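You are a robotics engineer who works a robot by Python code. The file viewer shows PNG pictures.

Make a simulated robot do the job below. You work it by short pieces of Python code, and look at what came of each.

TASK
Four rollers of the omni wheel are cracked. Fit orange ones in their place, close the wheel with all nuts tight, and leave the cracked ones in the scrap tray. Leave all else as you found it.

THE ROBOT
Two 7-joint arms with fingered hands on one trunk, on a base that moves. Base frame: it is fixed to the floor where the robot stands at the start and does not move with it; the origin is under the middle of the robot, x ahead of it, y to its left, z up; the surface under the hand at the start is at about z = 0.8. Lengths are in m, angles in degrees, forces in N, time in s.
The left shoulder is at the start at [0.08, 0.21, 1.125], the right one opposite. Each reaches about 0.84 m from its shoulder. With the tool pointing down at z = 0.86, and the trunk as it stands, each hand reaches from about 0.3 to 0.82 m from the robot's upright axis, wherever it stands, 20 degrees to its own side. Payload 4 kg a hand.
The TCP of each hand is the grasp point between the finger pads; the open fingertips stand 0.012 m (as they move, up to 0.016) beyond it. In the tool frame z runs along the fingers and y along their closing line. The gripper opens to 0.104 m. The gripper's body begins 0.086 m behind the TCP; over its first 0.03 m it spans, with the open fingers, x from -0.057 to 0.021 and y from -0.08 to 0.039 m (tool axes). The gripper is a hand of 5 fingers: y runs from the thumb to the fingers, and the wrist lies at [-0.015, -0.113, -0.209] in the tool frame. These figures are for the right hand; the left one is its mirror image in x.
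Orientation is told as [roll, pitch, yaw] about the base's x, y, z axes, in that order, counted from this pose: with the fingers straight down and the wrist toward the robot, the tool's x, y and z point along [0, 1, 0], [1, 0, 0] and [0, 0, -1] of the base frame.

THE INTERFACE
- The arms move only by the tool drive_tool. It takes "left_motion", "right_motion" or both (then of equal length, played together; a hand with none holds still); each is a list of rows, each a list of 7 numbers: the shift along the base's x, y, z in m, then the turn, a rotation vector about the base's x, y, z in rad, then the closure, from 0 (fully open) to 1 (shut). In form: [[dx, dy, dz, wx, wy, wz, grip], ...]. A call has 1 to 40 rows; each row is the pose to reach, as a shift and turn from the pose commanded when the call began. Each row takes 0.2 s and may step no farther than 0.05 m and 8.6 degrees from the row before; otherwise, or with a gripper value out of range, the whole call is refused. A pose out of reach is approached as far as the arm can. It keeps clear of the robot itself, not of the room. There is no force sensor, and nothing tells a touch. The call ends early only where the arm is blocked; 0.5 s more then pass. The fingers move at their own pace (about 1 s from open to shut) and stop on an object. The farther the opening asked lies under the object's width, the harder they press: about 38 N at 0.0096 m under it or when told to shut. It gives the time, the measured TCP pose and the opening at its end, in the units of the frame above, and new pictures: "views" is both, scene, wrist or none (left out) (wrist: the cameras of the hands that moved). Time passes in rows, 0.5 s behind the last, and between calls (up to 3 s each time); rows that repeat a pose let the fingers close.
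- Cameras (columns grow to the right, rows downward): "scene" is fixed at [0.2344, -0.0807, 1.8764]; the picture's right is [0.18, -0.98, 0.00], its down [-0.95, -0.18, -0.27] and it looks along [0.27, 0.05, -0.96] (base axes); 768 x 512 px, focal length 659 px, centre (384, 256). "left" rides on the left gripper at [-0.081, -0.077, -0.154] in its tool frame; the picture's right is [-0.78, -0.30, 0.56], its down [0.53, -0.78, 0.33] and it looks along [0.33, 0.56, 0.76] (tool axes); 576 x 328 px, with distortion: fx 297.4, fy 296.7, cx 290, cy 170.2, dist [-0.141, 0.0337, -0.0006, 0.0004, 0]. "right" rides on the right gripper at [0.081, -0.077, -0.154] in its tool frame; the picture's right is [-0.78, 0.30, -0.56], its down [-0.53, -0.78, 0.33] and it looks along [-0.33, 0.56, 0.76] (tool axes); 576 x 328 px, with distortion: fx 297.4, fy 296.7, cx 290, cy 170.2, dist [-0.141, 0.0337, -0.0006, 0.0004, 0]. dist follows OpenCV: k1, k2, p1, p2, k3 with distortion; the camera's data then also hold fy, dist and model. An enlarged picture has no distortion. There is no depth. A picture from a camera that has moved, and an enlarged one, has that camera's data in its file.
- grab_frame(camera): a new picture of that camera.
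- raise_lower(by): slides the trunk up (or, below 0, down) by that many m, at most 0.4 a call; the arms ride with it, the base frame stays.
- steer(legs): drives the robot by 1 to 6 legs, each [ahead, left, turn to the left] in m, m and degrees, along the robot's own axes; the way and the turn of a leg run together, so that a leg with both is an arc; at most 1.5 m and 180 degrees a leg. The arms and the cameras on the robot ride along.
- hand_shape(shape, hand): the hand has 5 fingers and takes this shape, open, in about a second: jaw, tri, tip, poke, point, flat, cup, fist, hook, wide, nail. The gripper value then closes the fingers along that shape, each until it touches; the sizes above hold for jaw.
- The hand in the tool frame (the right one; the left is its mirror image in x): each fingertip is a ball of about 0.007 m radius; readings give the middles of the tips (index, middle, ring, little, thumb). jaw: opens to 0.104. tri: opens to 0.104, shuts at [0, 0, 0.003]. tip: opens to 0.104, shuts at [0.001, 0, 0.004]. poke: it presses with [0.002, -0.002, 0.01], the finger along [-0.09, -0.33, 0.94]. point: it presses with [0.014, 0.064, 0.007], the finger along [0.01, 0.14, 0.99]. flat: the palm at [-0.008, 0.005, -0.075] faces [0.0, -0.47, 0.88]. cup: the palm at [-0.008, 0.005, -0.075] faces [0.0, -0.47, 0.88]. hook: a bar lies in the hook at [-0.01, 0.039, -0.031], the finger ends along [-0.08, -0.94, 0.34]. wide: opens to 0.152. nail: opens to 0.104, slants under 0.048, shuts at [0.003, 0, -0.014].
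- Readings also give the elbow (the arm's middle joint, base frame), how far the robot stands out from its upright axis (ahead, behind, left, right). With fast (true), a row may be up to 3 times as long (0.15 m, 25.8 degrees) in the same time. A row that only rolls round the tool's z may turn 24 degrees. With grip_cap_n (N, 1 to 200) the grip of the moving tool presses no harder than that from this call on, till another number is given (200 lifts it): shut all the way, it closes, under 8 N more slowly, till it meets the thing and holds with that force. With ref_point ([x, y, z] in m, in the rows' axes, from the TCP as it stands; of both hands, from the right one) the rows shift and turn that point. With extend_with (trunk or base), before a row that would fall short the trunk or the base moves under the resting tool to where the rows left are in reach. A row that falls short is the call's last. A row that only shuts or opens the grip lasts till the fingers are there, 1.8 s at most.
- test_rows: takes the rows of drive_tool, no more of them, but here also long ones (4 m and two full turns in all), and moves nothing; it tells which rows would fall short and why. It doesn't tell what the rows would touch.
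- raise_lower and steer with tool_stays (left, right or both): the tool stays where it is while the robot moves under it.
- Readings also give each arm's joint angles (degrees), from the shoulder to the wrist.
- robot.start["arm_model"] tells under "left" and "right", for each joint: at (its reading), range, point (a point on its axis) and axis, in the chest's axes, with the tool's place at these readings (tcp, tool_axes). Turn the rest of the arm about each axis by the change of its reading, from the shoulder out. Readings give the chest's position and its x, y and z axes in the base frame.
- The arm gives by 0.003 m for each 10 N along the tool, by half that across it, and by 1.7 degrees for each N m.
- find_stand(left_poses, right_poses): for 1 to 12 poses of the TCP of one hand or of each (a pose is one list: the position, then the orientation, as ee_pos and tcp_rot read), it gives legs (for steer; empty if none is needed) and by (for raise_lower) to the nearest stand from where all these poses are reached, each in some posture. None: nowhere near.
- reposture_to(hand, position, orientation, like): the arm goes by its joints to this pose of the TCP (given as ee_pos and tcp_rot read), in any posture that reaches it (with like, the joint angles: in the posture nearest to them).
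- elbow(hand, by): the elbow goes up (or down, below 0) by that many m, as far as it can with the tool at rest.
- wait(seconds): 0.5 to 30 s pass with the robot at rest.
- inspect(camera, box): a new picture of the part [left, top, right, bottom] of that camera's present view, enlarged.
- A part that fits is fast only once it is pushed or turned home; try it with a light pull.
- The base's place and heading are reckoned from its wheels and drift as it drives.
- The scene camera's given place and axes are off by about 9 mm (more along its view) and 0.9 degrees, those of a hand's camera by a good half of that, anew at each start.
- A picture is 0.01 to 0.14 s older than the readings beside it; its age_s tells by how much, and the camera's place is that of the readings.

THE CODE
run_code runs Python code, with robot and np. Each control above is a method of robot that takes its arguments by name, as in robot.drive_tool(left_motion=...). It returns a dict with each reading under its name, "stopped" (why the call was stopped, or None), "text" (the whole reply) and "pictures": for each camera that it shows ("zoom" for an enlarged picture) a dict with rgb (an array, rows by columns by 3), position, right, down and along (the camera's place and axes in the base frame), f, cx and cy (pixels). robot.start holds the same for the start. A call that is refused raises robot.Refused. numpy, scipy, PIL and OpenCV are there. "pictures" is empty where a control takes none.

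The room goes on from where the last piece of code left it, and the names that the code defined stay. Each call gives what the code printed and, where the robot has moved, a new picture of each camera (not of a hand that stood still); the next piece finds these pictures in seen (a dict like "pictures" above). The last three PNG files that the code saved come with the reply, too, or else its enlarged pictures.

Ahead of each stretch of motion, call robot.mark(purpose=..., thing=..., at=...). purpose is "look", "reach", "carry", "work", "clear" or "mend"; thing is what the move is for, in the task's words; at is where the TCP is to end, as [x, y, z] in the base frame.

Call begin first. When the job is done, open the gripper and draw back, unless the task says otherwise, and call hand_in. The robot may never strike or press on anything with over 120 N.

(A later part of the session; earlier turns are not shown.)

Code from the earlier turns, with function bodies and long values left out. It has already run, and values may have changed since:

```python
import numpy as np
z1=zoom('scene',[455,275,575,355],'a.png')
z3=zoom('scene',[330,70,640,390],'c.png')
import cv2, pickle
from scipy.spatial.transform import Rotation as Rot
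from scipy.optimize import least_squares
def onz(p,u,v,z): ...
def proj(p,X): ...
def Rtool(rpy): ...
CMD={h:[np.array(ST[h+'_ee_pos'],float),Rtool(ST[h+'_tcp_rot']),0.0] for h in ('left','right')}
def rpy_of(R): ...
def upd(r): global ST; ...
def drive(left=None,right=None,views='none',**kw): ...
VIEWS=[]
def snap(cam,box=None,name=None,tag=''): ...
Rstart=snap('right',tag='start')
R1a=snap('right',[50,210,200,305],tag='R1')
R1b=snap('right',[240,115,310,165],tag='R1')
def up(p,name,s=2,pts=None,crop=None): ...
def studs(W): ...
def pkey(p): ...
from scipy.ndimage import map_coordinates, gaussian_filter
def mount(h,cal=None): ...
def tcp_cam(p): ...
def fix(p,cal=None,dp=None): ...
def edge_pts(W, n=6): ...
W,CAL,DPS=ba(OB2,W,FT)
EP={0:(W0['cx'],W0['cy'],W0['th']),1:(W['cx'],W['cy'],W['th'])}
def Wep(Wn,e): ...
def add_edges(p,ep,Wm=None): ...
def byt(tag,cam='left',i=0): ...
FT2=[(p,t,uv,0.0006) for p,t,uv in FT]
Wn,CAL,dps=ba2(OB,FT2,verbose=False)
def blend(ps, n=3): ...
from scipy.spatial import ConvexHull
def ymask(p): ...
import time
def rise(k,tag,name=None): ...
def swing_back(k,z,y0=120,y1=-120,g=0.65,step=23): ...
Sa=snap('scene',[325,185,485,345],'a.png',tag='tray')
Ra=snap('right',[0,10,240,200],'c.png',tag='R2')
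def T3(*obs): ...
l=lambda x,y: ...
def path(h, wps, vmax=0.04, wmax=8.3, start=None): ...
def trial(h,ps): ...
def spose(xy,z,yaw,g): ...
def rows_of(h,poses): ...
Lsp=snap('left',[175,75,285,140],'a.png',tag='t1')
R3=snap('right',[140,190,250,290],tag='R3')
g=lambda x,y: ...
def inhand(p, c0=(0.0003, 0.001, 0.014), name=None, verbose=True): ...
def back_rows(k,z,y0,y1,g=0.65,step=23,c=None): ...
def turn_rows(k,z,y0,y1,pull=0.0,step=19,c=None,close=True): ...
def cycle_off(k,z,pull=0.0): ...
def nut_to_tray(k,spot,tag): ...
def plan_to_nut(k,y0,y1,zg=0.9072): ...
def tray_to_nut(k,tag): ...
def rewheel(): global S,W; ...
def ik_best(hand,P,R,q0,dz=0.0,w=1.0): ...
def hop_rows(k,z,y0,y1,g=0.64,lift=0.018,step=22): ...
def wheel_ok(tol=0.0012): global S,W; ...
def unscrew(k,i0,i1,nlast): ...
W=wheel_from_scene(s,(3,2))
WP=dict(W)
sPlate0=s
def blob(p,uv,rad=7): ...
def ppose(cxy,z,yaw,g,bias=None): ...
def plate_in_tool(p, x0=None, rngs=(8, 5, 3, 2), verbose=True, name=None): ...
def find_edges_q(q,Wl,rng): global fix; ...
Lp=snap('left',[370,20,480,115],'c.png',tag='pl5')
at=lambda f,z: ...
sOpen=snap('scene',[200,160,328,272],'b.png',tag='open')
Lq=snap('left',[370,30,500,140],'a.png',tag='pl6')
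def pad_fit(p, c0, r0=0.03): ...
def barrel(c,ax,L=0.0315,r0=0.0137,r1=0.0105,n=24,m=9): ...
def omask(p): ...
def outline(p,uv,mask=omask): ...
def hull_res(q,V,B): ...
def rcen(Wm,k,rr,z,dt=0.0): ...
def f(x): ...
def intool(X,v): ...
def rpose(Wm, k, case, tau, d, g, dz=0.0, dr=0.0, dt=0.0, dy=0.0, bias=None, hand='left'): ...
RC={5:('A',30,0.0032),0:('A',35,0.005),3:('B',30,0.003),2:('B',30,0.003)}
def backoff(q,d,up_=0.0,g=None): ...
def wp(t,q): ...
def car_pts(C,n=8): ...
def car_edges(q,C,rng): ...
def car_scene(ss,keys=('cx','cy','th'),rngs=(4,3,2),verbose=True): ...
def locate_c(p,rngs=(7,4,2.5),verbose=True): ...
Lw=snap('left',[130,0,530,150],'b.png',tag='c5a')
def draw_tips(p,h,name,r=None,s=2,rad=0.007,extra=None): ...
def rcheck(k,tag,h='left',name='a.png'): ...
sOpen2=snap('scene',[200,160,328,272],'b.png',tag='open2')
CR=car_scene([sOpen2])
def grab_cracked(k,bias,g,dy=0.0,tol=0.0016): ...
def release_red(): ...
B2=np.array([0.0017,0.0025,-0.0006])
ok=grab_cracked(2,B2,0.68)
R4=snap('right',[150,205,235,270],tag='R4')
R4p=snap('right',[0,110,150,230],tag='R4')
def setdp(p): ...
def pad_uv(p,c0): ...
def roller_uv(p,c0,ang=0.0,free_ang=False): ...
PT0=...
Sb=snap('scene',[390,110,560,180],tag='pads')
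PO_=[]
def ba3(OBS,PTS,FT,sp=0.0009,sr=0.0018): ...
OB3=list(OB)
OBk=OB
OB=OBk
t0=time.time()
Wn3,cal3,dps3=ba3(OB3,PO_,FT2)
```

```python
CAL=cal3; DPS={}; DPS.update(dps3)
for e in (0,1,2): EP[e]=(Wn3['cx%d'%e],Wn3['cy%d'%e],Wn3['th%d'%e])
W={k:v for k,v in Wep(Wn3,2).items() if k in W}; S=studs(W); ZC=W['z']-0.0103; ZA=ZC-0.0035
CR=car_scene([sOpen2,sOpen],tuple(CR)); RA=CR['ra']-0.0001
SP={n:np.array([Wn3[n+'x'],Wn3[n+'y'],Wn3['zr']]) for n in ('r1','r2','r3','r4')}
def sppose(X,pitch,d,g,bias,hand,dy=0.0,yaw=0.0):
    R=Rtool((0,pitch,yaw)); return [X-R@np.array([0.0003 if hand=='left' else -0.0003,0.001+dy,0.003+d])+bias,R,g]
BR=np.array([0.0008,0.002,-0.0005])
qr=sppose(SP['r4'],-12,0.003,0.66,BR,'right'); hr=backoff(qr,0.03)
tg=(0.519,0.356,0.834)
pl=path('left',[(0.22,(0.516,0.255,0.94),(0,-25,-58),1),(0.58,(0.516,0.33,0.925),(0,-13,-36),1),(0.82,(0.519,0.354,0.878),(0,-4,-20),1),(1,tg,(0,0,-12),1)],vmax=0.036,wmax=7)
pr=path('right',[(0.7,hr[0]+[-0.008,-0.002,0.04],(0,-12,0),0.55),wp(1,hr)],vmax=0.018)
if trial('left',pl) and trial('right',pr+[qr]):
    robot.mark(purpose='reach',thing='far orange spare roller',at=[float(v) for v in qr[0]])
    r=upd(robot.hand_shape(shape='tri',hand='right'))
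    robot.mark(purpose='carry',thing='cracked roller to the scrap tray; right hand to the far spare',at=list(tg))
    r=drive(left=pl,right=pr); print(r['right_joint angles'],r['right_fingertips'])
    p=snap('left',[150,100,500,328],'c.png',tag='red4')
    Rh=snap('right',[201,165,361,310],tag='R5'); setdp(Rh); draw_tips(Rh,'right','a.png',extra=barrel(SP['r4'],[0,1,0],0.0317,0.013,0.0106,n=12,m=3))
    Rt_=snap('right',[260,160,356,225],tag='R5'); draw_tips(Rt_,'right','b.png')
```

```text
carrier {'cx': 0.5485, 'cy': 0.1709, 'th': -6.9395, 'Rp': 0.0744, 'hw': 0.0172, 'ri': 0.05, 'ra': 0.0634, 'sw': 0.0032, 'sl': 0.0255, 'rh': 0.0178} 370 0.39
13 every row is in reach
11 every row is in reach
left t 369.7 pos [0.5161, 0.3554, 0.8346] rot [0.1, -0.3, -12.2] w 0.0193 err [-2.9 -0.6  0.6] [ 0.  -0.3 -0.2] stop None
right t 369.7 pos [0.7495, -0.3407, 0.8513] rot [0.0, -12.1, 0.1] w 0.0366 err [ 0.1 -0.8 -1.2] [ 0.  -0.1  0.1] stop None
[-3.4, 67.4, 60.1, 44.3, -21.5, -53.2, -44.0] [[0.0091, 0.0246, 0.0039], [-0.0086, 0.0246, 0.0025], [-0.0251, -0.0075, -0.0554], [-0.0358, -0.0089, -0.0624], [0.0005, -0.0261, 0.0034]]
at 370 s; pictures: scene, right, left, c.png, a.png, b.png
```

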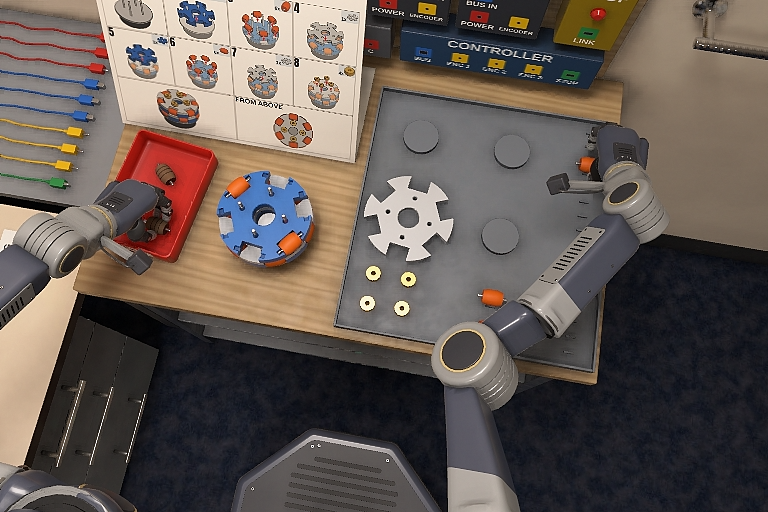

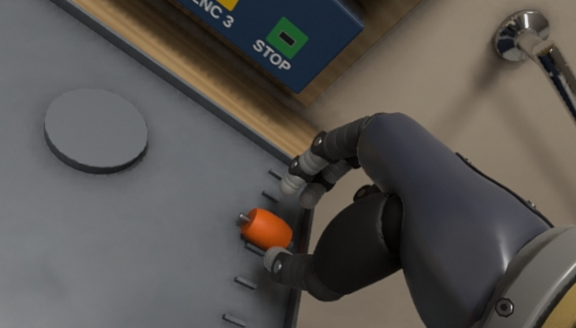

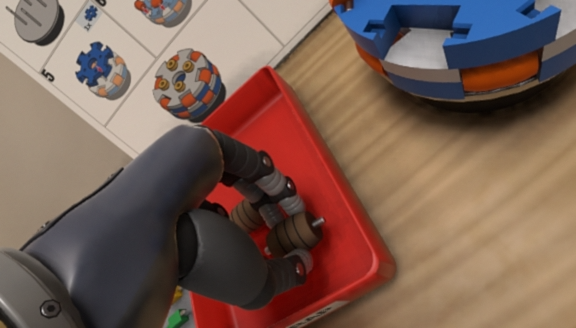

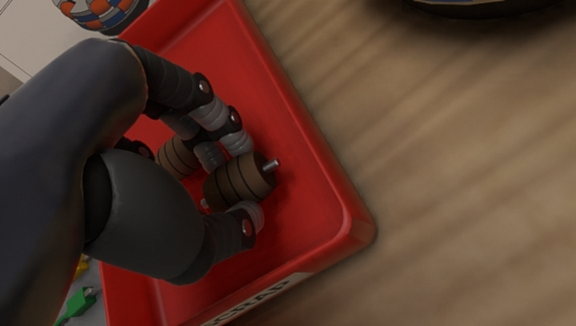

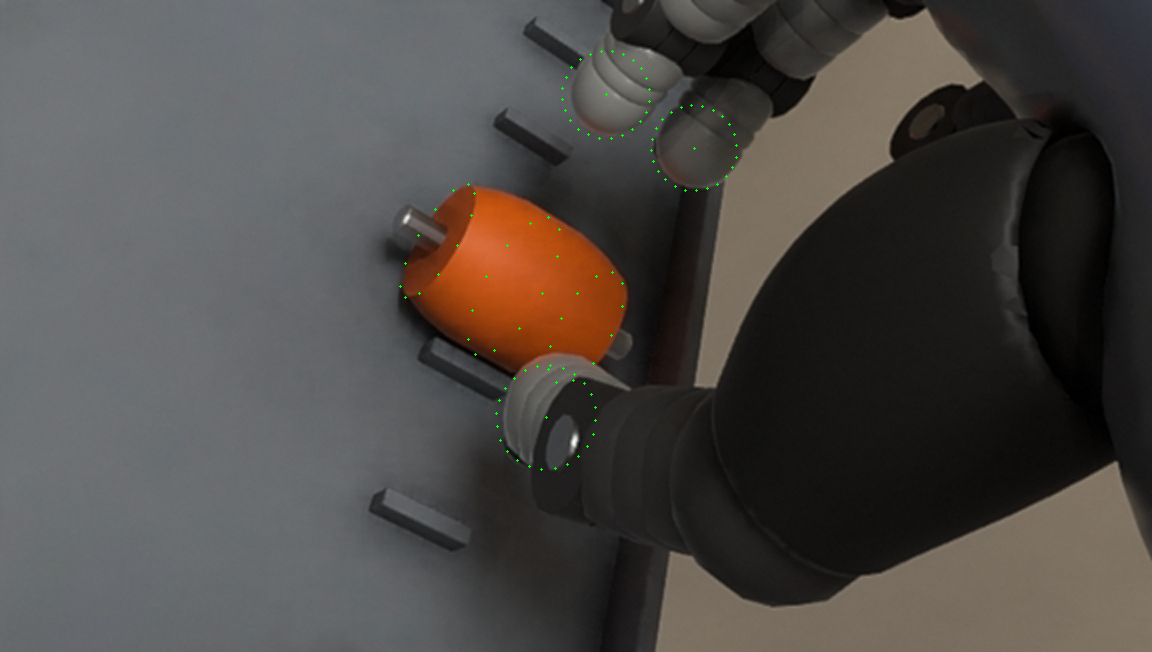

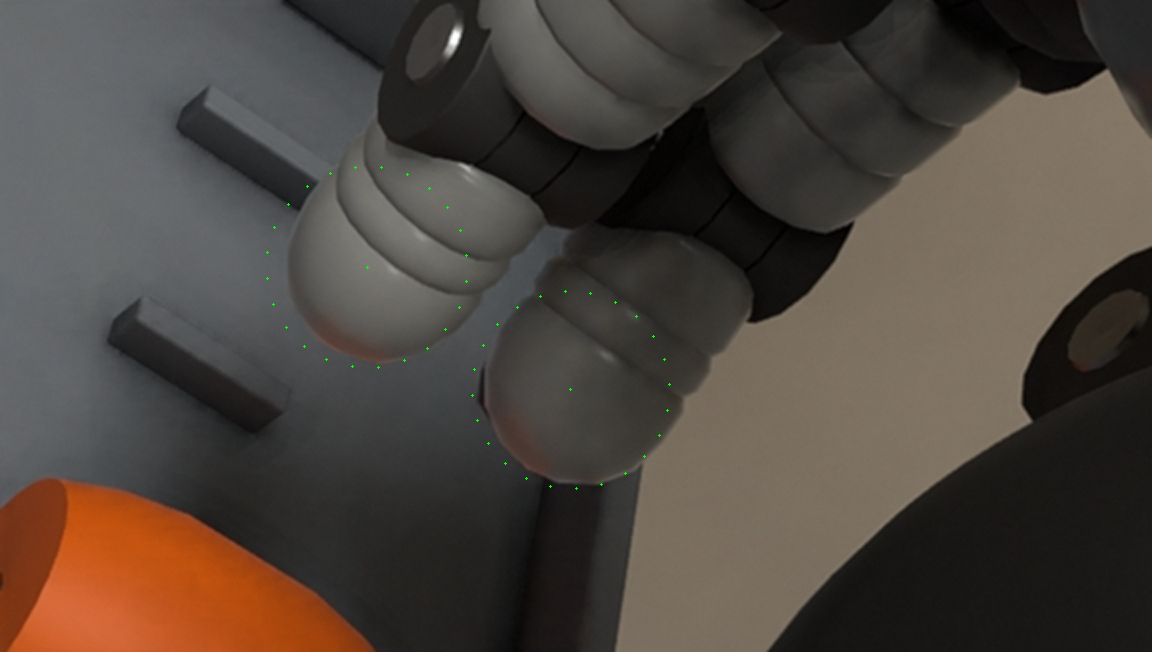

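```python
CAL['right'][0]-=0.0009; CAL['right'][1]+=0.0003
sOpen3=snap('scene',[200,160,328,272],tag='open3')
CR.update(ra=0.0642,sw=0.0038,sl=0.0255,ri=0.0500,hw=0.0171,Rp=0.0744,rh=0.0178); CR=car_scene([sOpen3],rngs=(3,2)); CR2=car_scene([sOpen3],tuple(CR),rngs=(1.5,1.2)); RA=0.0641
up(sOpen3,'c.png',3,proj(fix(sOpen3),car_pts(CR)[0]),(150,30,630,500))
def roller_tool(p,c0=(0,0.001,0.006),name=None,verbose=True,fixscale=True):
    # roller pose in the tool frame from its outline
    t,A=mount(p['cam']); q=dict(p); q['position']=t; q['right'],q['down'],q['along']=A.T
    B=outline(p,proj(q,np.array(c0))[0])
    def V(x): return barrel(x[:3],[1,x[3],x[4]],0.0316,0.01295,0.01055,n=36)
    f=lambda x:np.r_[hull_res(q,V(x),B),x[3]/0.05,x[4]/0.05]
    so=least_squares(f,list(c0)+[0,0],loss='soft_l1',f_scale=2,x_scale=[.001]*3+[.03]*2); so=least_squares(f,so.x,loss='cauchy',f_scale=0.5,x_scale=[.001]*3+[.03]*2); x=so.x
    if verbose: print('roller in tool',(x[:3]*1000).round(1),'axis',np.degrees(x[3:]).round(1),'inl',(abs(so.fun)<1).sum(),len(B))
    if name: up(p,name,2,proj(q,np.vstack([barrel(x[:3],[1,x[3],x[4]],0.0316,0.01295,0.01055,n=24,m=3),x[:3]+0.0235*np.array([1,x[3],x[4]]),x[:3]-0.0235*np.array([1,x[3],x[4]])])))
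    return x
x=roller_tool(Rh,(0,0.001,0.036)); uv,sc_,inl,X,an=roller_uv(Rh,SP['r4']); print(sc_,X,Rh['Rt'].T@(X-Rh['tcp']-DPS[pkey(Rh)][:3]))
c=CMD['left']; robot.mark(purpose='clear',thing='cracked roller, left in the scrap tray; right hand round the far spare',at=[0.52,0.40,0.93])
pl=[[c[0],c[1],0.69],[c[0]+[0,0,0.012],c[1],0.69],[c[0]+[0,0,0.04],c[1],0.68],[c[0]+[0,0.015,0.07],c[1],0.66],[c[0]+[0,0.035,0.092],c[1],0.66],[c[0]+[0,0.042,0.098],c[1],0.66]]
v=Rh['Rt'].T@(X-Rh['tcp']-DPS[pkey(Rh)][:3]); corr=Rh['Rt']@(v-[-0.0003,0.001,0.036]); print(corr); qr=[qr[0]+np.clip(corr,-0.002,0.002),qr[1],qr[2]]
r=drive(left=pl,right=[hr]+[backoff(qr,d) for d in (0.02,0.009,0.003,0.0)])
Rh2=snap('right',[201,165,361,310],tag='R6'); setdp(Rh2); x=roller_tool(Rh2,name='a.png'); uv,sc_,inl,X,an=roller_uv(Rh2,SP['r4']); print(sc_,X,Rh2['Rt'].T@(X-Rh2['tcp']-DPS[pkey(Rh2)][:3]))
```

```text
carrier {'cx': 0.5479, 'cy': 0.171, 'th': -6.9401} 241 0.21
carrier {'cx': 0.5479, 'cy': 0.1711, 'th': -6.9342, 'Rp': 0.0744, 'hw': 0.0172, 'ri': 0.05, 'ra': 0.064, 'sw': 0.004, 'sl': 0.0255, 'rh': 0.0177} 261 0.15
roller in tool [-1.   1.3 34.3] axis [-0.6 -0.2] inl 206 287
0.9965347490260571 [ 0.756809   -0.34214749  0.81800925] [-0.00095607  0.00126987  0.03420925]
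[-0.00011035 -0.00065626  0.00180754]
left t 372.3 pos [0.5172, 0.3968, 0.9331] rot [-0.2, 0.2, -12.2] w 0.0336 err [-1.8 -1.2  1.1] [-0.2  0.2 -0.2] stop None
right t 372.3 pos [0.7562, -0.3422, 0.8236] rot [0.0, -12.1, 0.1] w 0.0366 err [ 0.7 -1.7 -1.4] [ 0.  -0.1  0.1] stop None
roller in tool [-0.1  1.4  7.5] axis [-2.4 -3.7] inl 213 317
0.9879242013910879 [ 0.75644822 -0.34181092  0.81800925] [0.00087879 0.0006716  0.00584507]
at 372 s; pictures: scene, right, left, c.png, a.png
```

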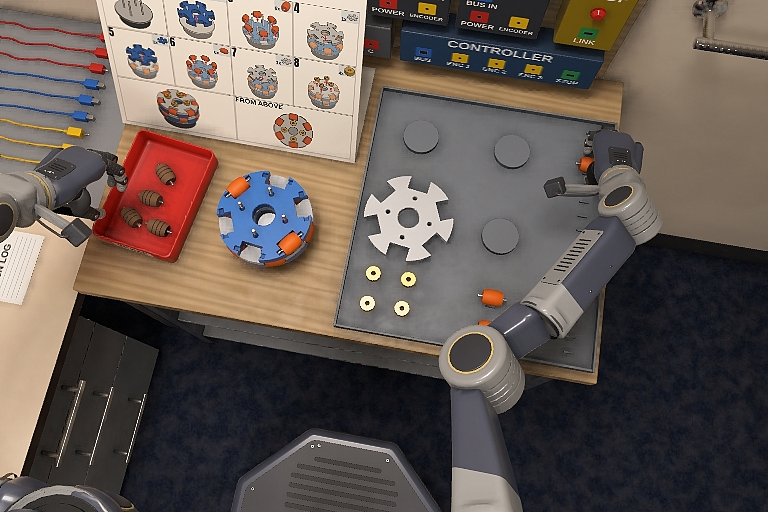

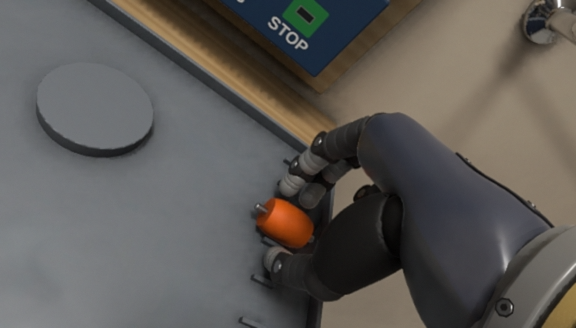

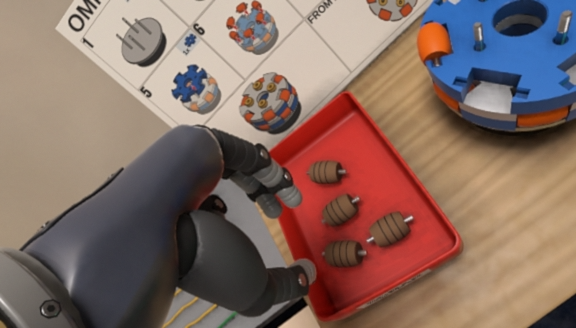

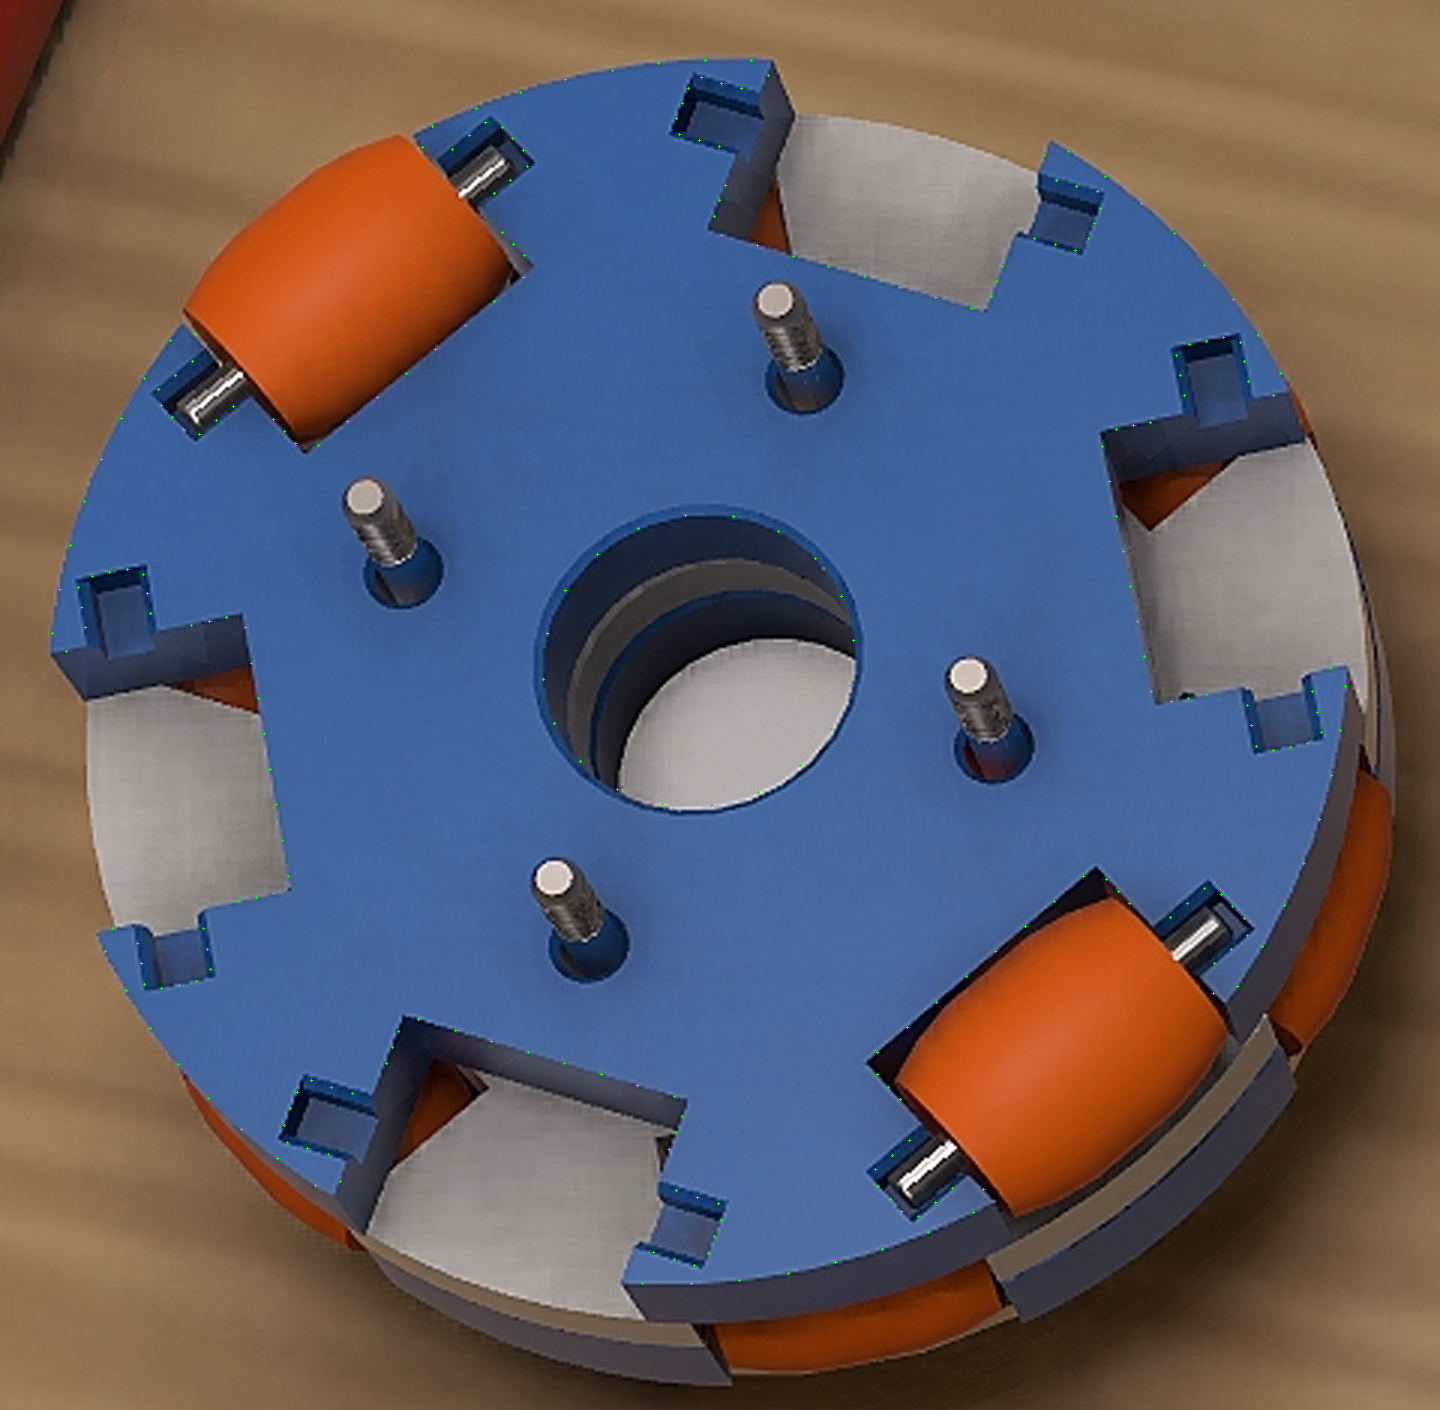

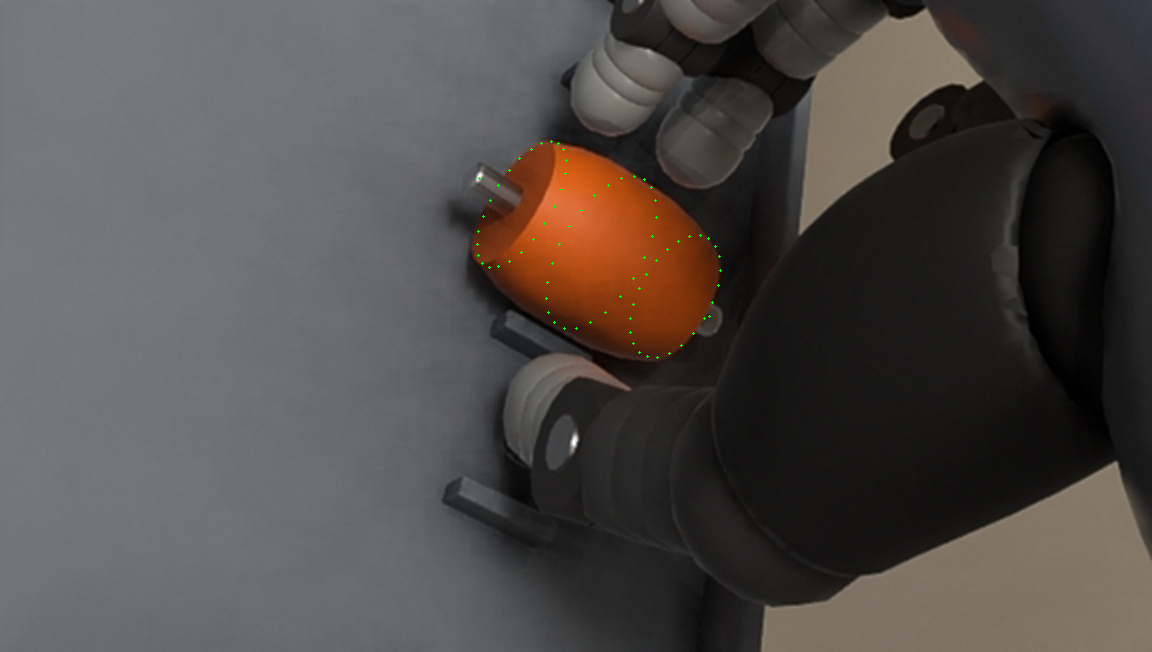

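```python
def omask(p):
    im=cv2.GaussianBlur(p['rgb'],(0,0),0.6).astype(float); R_,G_,B_=im[...,0],im[...,1],im[...,2]
    return ((R_>1.62*G_+2)&(R_>2.0*B_+2)&(G_>0.2*R_)).astype(np.uint8)
outline.__defaults__=(omask,)
x=roller_tool(Rh2); x=roller_tool(Rh,(0,0.001,0.036))
c=CMD['right']; r=drive(right=[[c[0],c[1],1.0]],grip_cap_n=8); print(r['right_fingertips'])
robot.mark(purpose='carry',thing='orange roller to the near seat of the wheel',at=[float(v) for v in rpose(CR,3,*RC[3],1.0)[0]])
r=drive(right=[[c[0]+[0,0,d],c[1],1.0] for d in (0.004,0.014,0.03)])
p=snap('right',[235,175,345,275],tag='R7'); xr=roller_tool(p,name='a.png')
```

```text
roller in tool [ 1.8 -0.2  4.2] axis [0.4 1.9] inl 232 325
roller in tool [ 1.6 -1.3 28.7] axis [2.6 4.7] inl 190 300
right t 373.4 pos [0.7553, -0.3423, 0.8242] rot [0.0, -12.2, 0.1] w 0.0218 err [-0.2 -1.8 -0.8] [ 0.  -0.2  0.1] stop None
[[0.0088, 0.0158, 0.0047], [-0.0094, 0.0163, 0.004], [-0.0251, -0.0075, -0.0554], [-0.0358, -0.0089, -0.0624], [-0.0007, -0.0209, 0.0031]]
right t 374.5 pos [0.7564, -0.3419, 0.8548] rot [0.0, -12.1, 0.1] w 0.0201 err [ 0.9 -1.4 -0.2] [ 0.  -0.1  0.1] stop None
roller in tool [ 0.4 -0.5  6.8] axis [-4.   0.2] inl 210 489
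at 374 s; pictures: scene, right, a.png
```

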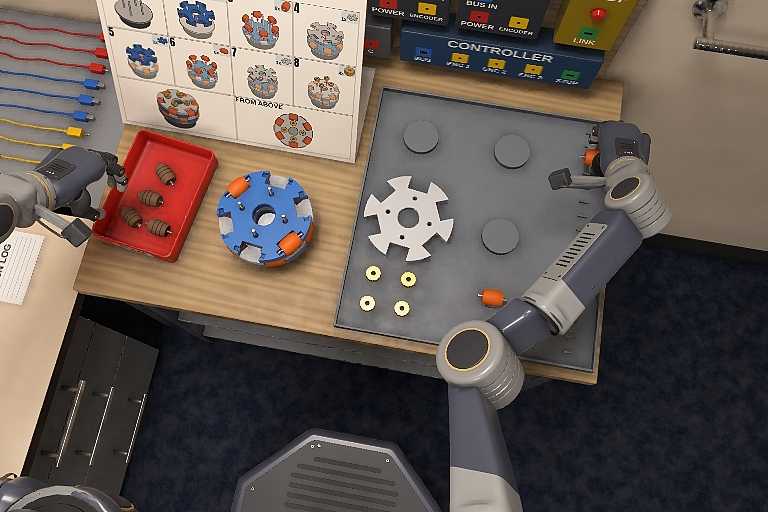

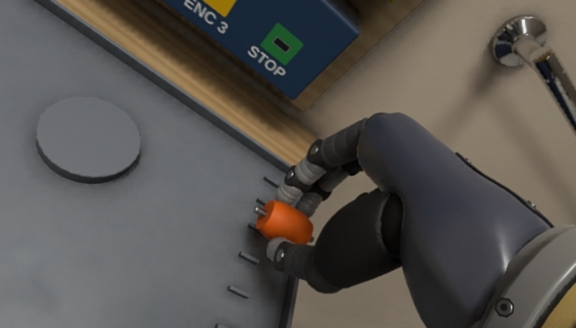

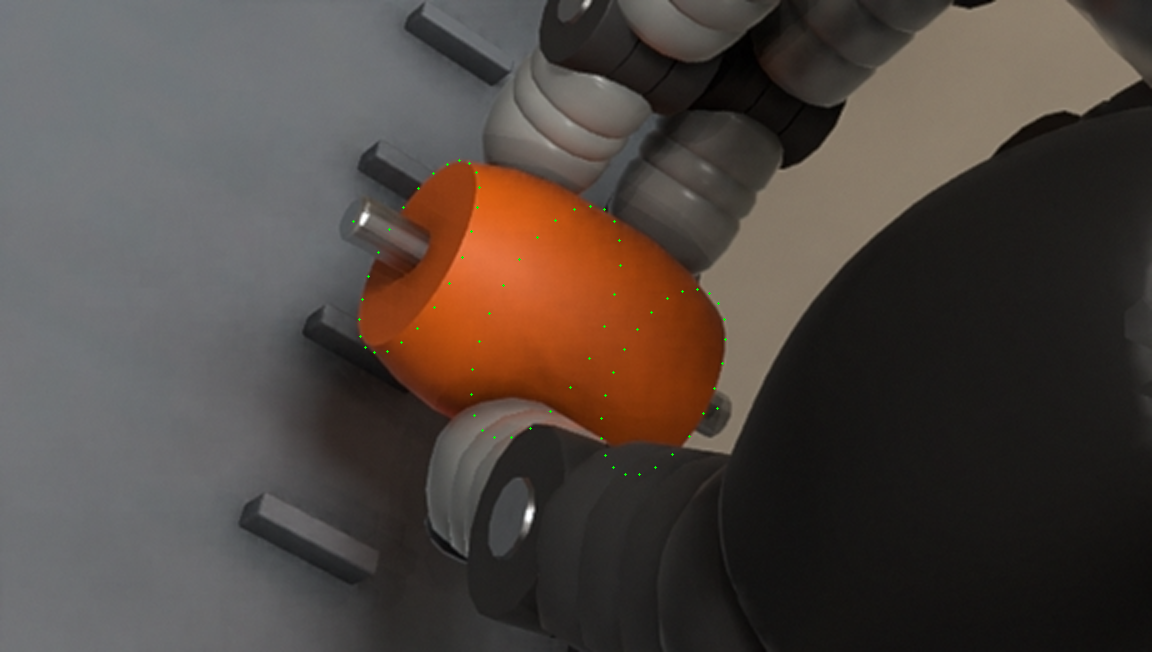

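```python
RD=[0.0316,0.01295,0.01055]
def sil_edges(q,V,rng,step=5):
    uv=proj(q,V); H=ConvexHull(uv); Pv=uv[H.vertices]; Pv=np.vstack([Pv,Pv[:1]]); L=np.r_[0,np.cumsum(np.linalg.norm(np.diff(Pv,axis=0),axis=1))]; t=np.arange(0,L[-1],step)
    P=np.c_[np.interp(t,L,Pv[:,0]),np.interp(t,L,Pv[:,1])]; N=H.equations[np.argmax(P@H.equations[:,:2].T+H.equations[:,2],axis=1),:2]
    if 'rb' not in q:
        im=q['rgb'].astype(float); q['rb']=gaussian_filter(im[...,0]-im[...,2],0.6); q['rr']=gaussian_filter(im[...,0],0.6)
    s_=np.arange(-rng-3,rng+3.01,.25); out=[]
    for p_,n in zip(P,N):
        xy=p_+s_[:,None]*n; v=map_coordinates(q['rb'],[xy[:,1],xy[:,0]],order=1,mode='nearest'); rr=map_coordinates(q['rr'],[xy[:2,1],xy[:2,0]],order=1,mode='nearest')
        dv=-(v[4:]-v[:-4]); j=int(np.argmax(dv))
        if v[0]<0.55*rr[0] or v[0]<25 or dv[j]<6 or j<5 or j>len(dv)-6: continue
        a,b=j-5,j+6; w=np.clip(dv[a:b]-.4*dv[j],0,None); out.append(p_+(s_[2:-2][a:b]*w).sum()/w.sum()*n)
    return np.array(out)
def hres(q,V,B):
    H=ConvexHull(proj(q,V)).equations; return (B@H[:,:2].T+H[:,2]).max(1)
# shape from the scene enlargement, at the known distance
q=fix(z1); x=np.r_[RD,np.zeros(6)]
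def Vs(x,i): return barrel(SP[('r1','r2','r3')[i]]+[x[3+2*i],x[4+2*i],0],[0,1,0],*x[:3],n=48)
for rg in (4,2):
    Bs=[sil_edges(q,Vs(x,i),rg) for i in range(3)]; so=least_squares(lambda x:np.concatenate([hres(q,Vs(x,i),Bs[i]) for i in range(3)]),x,loss='soft_l1',f_scale=.3,x_scale=.001); x=so.x
print(x.round(5),len(so.fun),np.median(abs(so.fun))); RD=list(x[:3])
for a_,b_ in (((232,659),(613,724)),((291,259),(667,321)),((814,350),(1196,413))): print(np.linalg.norm(onz(q,*g(*a_),0.818)-onz(q,*g(*b_),0.818)))
def roller_tool(p,x0=(0,0.001,0.006,0,0),name=None,verbose=True,rngs=(8,4,2),ypri=None):
    t,A=mount(p['cam']); q=dict(p); q['position']=t; q['right'],q['down'],q['along']=A.T; x=np.array(x0,float)
    V=lambda x:barrel(x[:3],[1,x[3],x[4]],*RD,n=48)
    for rg in rngs:
        B=sil_edges(q,V(x),rg)
        so=least_squares(lambda x:np.r_[hres(q,V(x),B),x[3]/0.1,x[4]/0.1,0 if ypri is None else (x[1]-ypri)/0.0005],x,loss='cauchy',f_scale=0.4*rg/2,x_scale=[.001]*3+[.03]*2); x=so.x
    if verbose: print('roller in tool',(x[:3]*1000).round(1),'axis',np.degrees(x[3:]).round(1),'inl',(abs(so.fun)<.5).sum(),len(B),np.median(abs(so.fun)).round(2))
    if name: up(p,name,2,proj(q,np.vstack([barrel(x[:3],[1,x[3],x[4]],*RD,n=24,m=3),x[:3]+0.0232*np.array([1,x[3],x[4]]),x[:3]-0.0232*np.array([1,x[3],x[4]])])))
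    return x
for v,c0 in ((Rh,(0,0.001,0.034,0,0)),(Rh2,(0,0.001,0.006,0,0))):
    roller_tool(v,c0); print('   expected',(v['Rt'].T@(SP['r4']-v['tcp']-DPS[pkey(v)][:3])*1000).round(1))
xr=roller_tool(p,name='a.png')
```

```text
[ 3.202e-02  1.323e-02  1.038e-02 -1.000e-05  1.900e-04 -3.000e-05
  2.500e-04 -9.000e-05  1.400e-04] 245 0.2933422659949123
0.04796851074645999
0.04794110703832275
0.04839938196496859
roller in tool [-0.8  1.2 34.4] axis [-0.3 -0.4] inl 51 54 0.2
   expected [-1.   1.5 34.3]
roller in tool [0.6 0.7 6.8] axis [-0.1 -0.2] inl 54 68 0.25
   expected [0.5 1.3 6. ]
roller in tool [ 0.1 -0.5  7.4] axis [-2.1  0.5] inl 50 75 0.31
at 374 s; pictures: a.png
```

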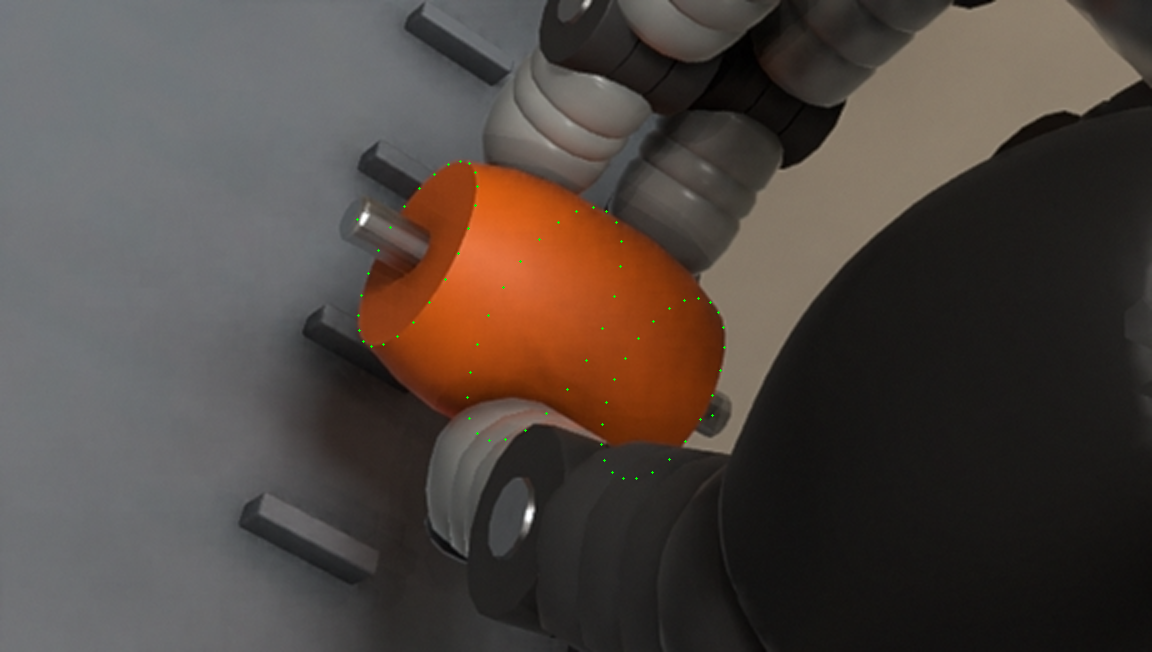

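```python
def seatpose(k,case,tau,x,g,dz=0.0,dr=0.0,dt=0.0,bias=np.zeros(3),Rc=np.eye(3)):
    _,R,_=rpose(CR,k,case,tau,0,g); ax=np.array([1,x[3],x[4]]); ax/=np.linalg.norm(ax)
    R=Rc@R@Rot.align_vectors([[1,0,0]],[ax])[0].as_matrix()
    return [rcen(CR,k,RA+dr,ZA+dz,dt)[0]-R@np.array(x[:3])+bias,R,g]
BR3=np.array([0.0005,0.002,0.0])
hov=seatpose(3,'B',30,xr,1.0,dz=0.022,dr=0.001,bias=BR3); print(hov[0],rpy_of(hov[1]))
ps=path('right',[(0.15,(0.735,-0.315,0.91),(0,-14,-1),1),(0.55,(0.57,-0.03,0.955),(0,-23,-4),1),(0.85,hov[0]+[-0.003,-0.02,0.03],(0,-29,-7),1),wp(1,hov)],vmax=0.042)
if trial('right',ps+[seatpose(3,'B',30,xr,1.0)]):
    r=drive(right=ps); print(r['right_joint angles'],r['right_elbow'],r['right_fingertips'])
def seat_check(h,k,x0,tag,name='a.png',ypri=None):
    p=snap(h,[200,130,500,328] if h=='left' else [76,130,376,328],tag=tag); dp=locate_c(p); R=Rot.from_rotvec(dp[3:]).as_matrix()@p['Rt']
    p1=snap(h,[231,175,341,275] if h=='left' else [235,175,345,275],tag=tag); x=roller_tool(p1,x0,ypri=ypri)
    c,t,e=rcen(CR,k,RA,ZA); X=p['tcp']+dp[:3]+R@x[:3]; ax=R@np.array([1,x[3],x[4]]); ax*=np.sign(ax@t)
    d=np.array([(X-c)@e,(X-c)@t,(X-c)[2]]); ang=np.degrees([ax@e,ax[2]])
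    print('roller - seat (radial, axial, up) mm',(d*1000).round(1),'axis (radial, up) deg',ang.round(1))
    p2=snap(h,[205,160,385,310] if h=='left' else [191,160,371,310],tag=tag)
    up(p2,name,2,proj(fix(p2),np.vstack([car_pts(CR)[0],barrel(X,ax,*RD,n=16,m=2),X+0.024*ax,X-0.024*ax])))
    return x,d,ang,p['tcp']+dp[:3]-CMD[h][0]
xr,d,ang,err=seat_check('right',3,xr,'s3a')
s=snap('scene',[200,200,300,280],'b.png',tag='s3a'); Ll=snap('left',[440,0,576,150],'c.png',tag='s3a')
```

```text
[0.48041419 0.18108588 0.91218999] [  1.73601589 -29.96812325  -9.36885059]
26 every row is in reach
right t 379.9 pos [0.4787, 0.1796, 0.9133] rot [1.9, -30.1, -9.3] w 0.02 err [-1.7 -1.5  1.1] [ 0.1 -0.2  0.2] stop None
[-90.7, 48.9, 46.4, 74.5, -87.3, -64.9, 55.9] [0.06, 0.0076, 0.9273] [[0.008, 0.0165, 0.0043], [-0.0092, 0.0156, 0.0027], [-0.0239, -0.0041, -0.0661], [-0.0372, -0.0042, -0.0717], [-0.0005, -0.0184, 0.0037]]
locate n 151 med 0.32 dp [-0.5 -0.2  1.4 -0.2 -0.5 -1.1] true-cmd [-2.2 -1.7  2.5]
roller in tool [ 0.6 -0.6  7.3] axis [-1.3  2.9] inl 44 70 0.38
roller - seat (radial, axial, up) mm [ 2.9 -0.5 24.5] axis (radial, up) deg [1.8 1.5]
at 380 s; pictures: scene, right, a.png, b.png, c.png
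```

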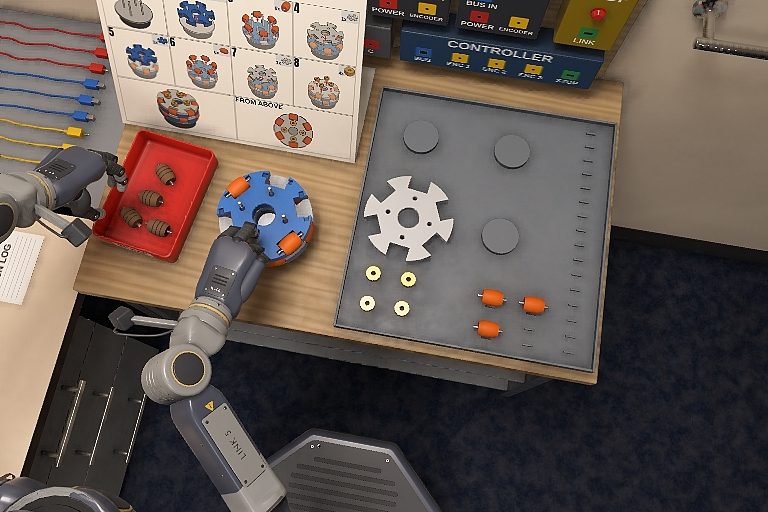

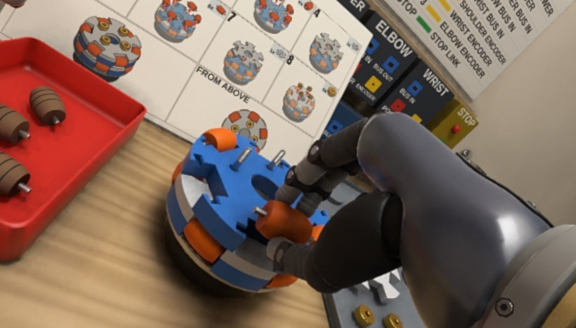

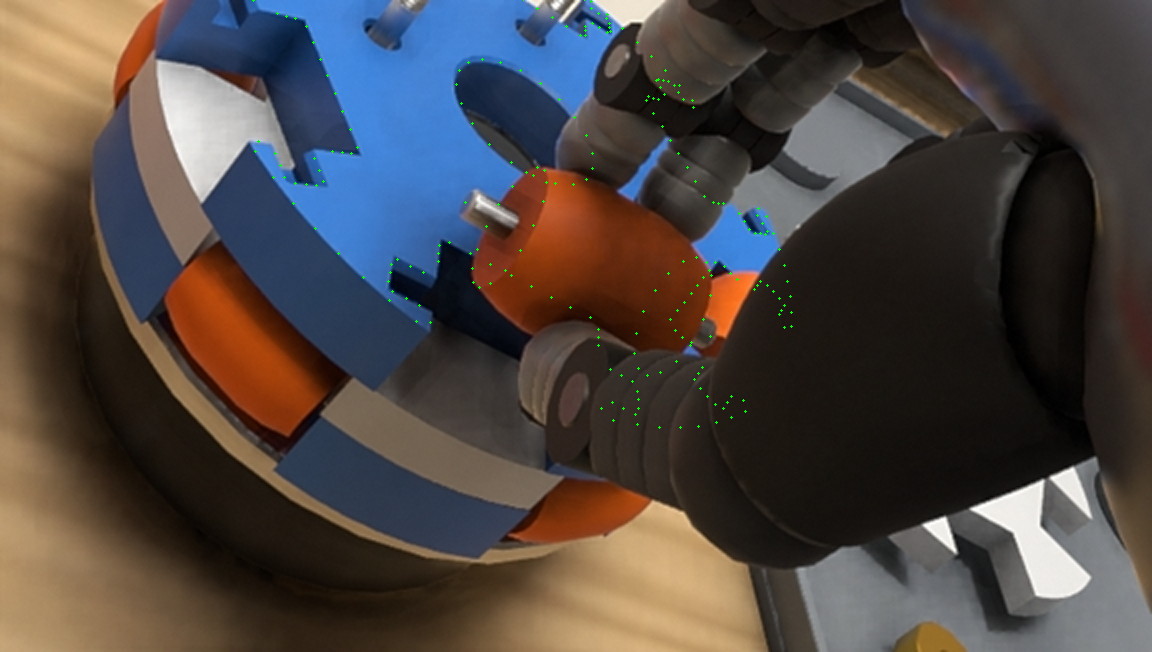

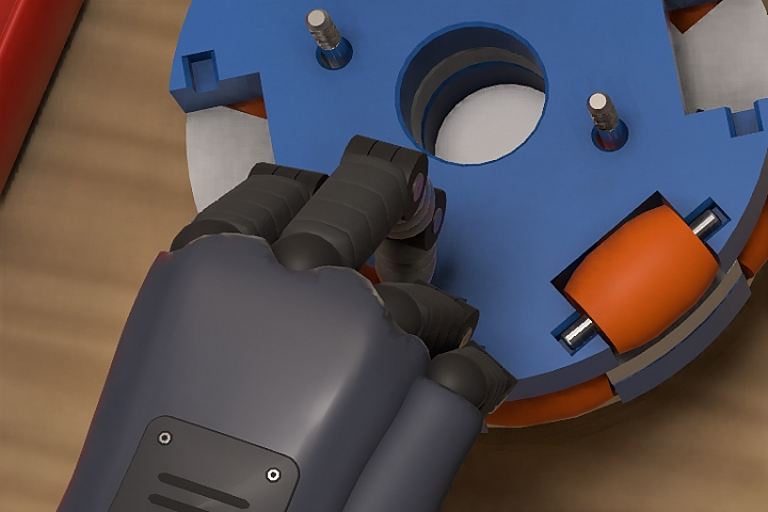

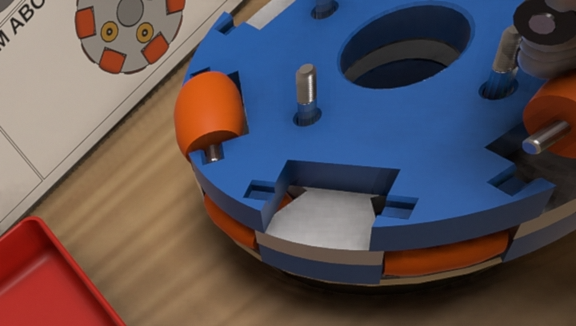

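```python
Ll2=snap('left',[440,0,576,120],tag='s3a'); dpl=locate_c(Ll)
p2=byt('s3a','right',2); Xe,e_=T3((Ll,(529.5,146)),(p2,g(467,203))); c,t,e=rcen(CR,3,RA,ZA); print('pin end - seat',np.round([(Xe-c)@e*1e3,(Xe-c)@t*1e3,(Xe-c)[2]*1e3],1),e_)
def corrected(h,k,d,ang,dz,dr=0.0,gain_ang=1.0,g=1.0,x=None):
    # new command that brings the roller from its measured offset d to (dr,0,dz), with the skew taken out
    c,t,e=rcen(CR,k,RA,ZA); P,R,_=CMD[h]; ax=t+np.radians(ang[0]*gain_ang)*e+np.radians(ang[1]*gain_ang)*np.array([0,0,1.]); ax/=np.linalg.norm(ax)
    Rc=Rot.align_vectors([t],[ax])[0].as_matrix(); o=R@np.array(x[:3]); Rn=Rc@R
    return [P+o-Rc@o+(dr-d[0])*e-d[1]*t+np.array([0,0,dz-d[2]]),Rn,g]
q=corrected('right',3,d,ang,0.009,0.0003,0.6,x=xr)
r=drive(right=[[q[0]+[0,0,0.009],q[1],1.0],[q[0]+[0,0,0.003],q[1],1.0],q])
xr,d,ang,err=seat_check('right',3,xr,'s3b'); Ll=snap('left',[440,0,576,150],'c.png',tag='s3b')
```

```text
locate n 121 med 0.23 dp [ 0.2 -0.2 -1.4 -9.4 -3.5 -1.6] true-cmd [-1.7 -1.3 -0.7]
pin end - seat [  2.1 -24.1  23.9] [0. 0.]
right t 380.8 pos [0.4818, 0.1781, 0.8952] rot [2.9, -30.0, -9.0] w 0.0195 err [-1.1 -2.  -1.5] [ 0.1 -0.1 -0.1] stop None
locate n 127 med 0.24 dp [-0.7 -0.1  1.7  0.1 -1.  -0.3] true-cmd [-1.8 -2.   0.2]
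roller in tool [ 0.7 -0.7  7.3] axis [-1.8  1.5] inl 44 67 0.33
roller - seat (radial, axial, up) mm [-0.   0.1  6.8] axis (radial, up) deg [-0.1 -0.4]
at 381 s; pictures: scene, right, a.png, c.png
```

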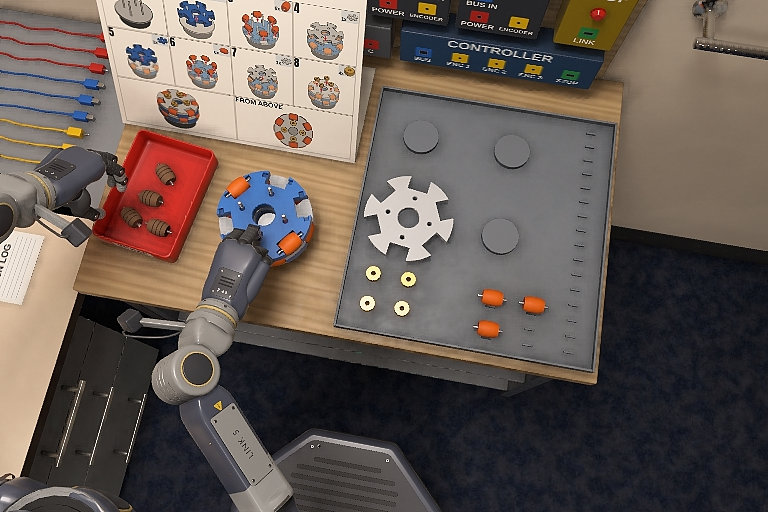

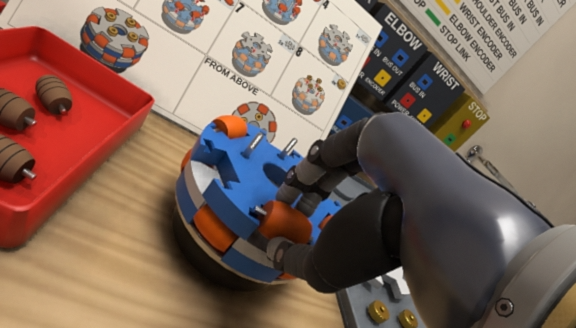

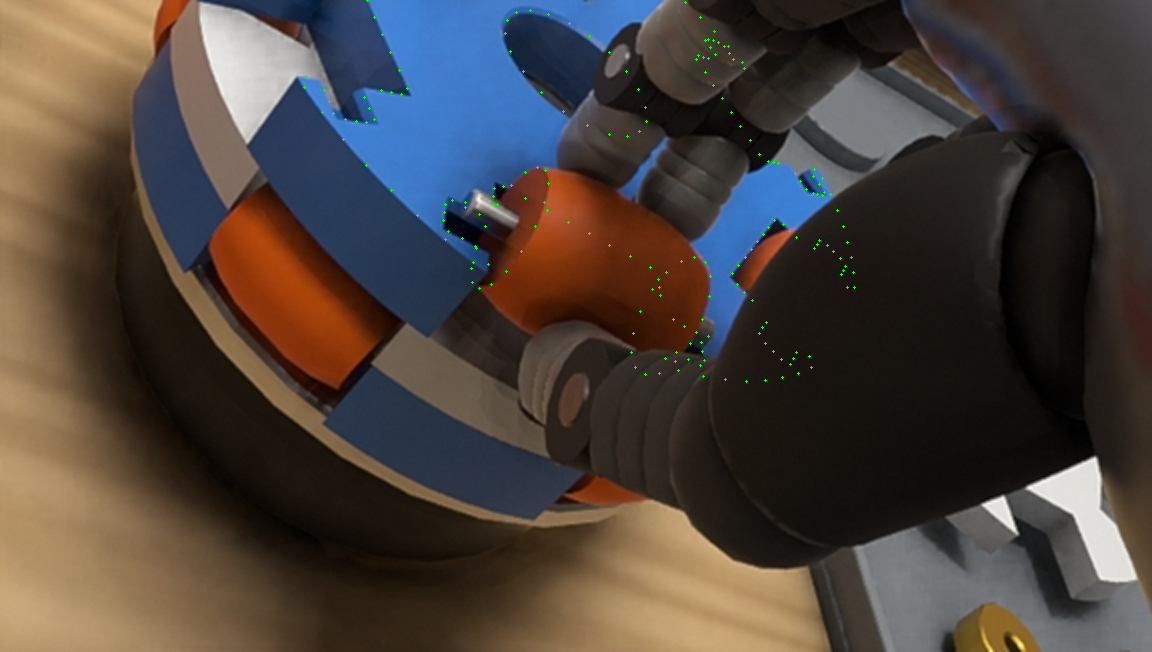

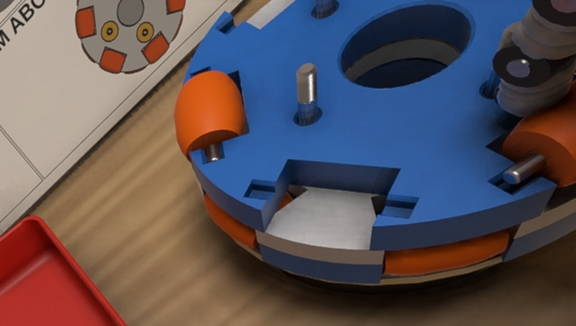

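```python
q=corrected('right',3,d,[0,0],0.0008,0.0,x=xr)
r=drive(right=[[q[0]+[0,0,0.003],q[1],1.0],[q[0]+[0,0,0.001],q[1],1.0],q])
xr,d,ang,err=seat_check('right',3,xr,'s3c'); Ll=snap('left',[440,0,576,150],'c.png',tag='s3c')
```

```text
right t 381.7 pos [0.4819, 0.1781, 0.891] rot [2.8, -30.0, -8.9] w 0.0195 err [-1.  -2.1  0.3] [-0.  -0.1 -0.1] stop None
locate n 121 med 0.2 dp [-0.7  0.5  0.8  1.1 -1.1 -0.4] true-cmd [-1.7 -1.6  1.1]
roller in tool [ 1.  -0.9  6.8] axis [-3.  -0.3] inl 39 61 0.32
roller - seat (radial, axial, up) mm [ 0.3 -0.7  2. ] axis (radial, up) deg [-2.2 -1.3]
at 382 s; pictures: scene, right, a.png, c.png
```

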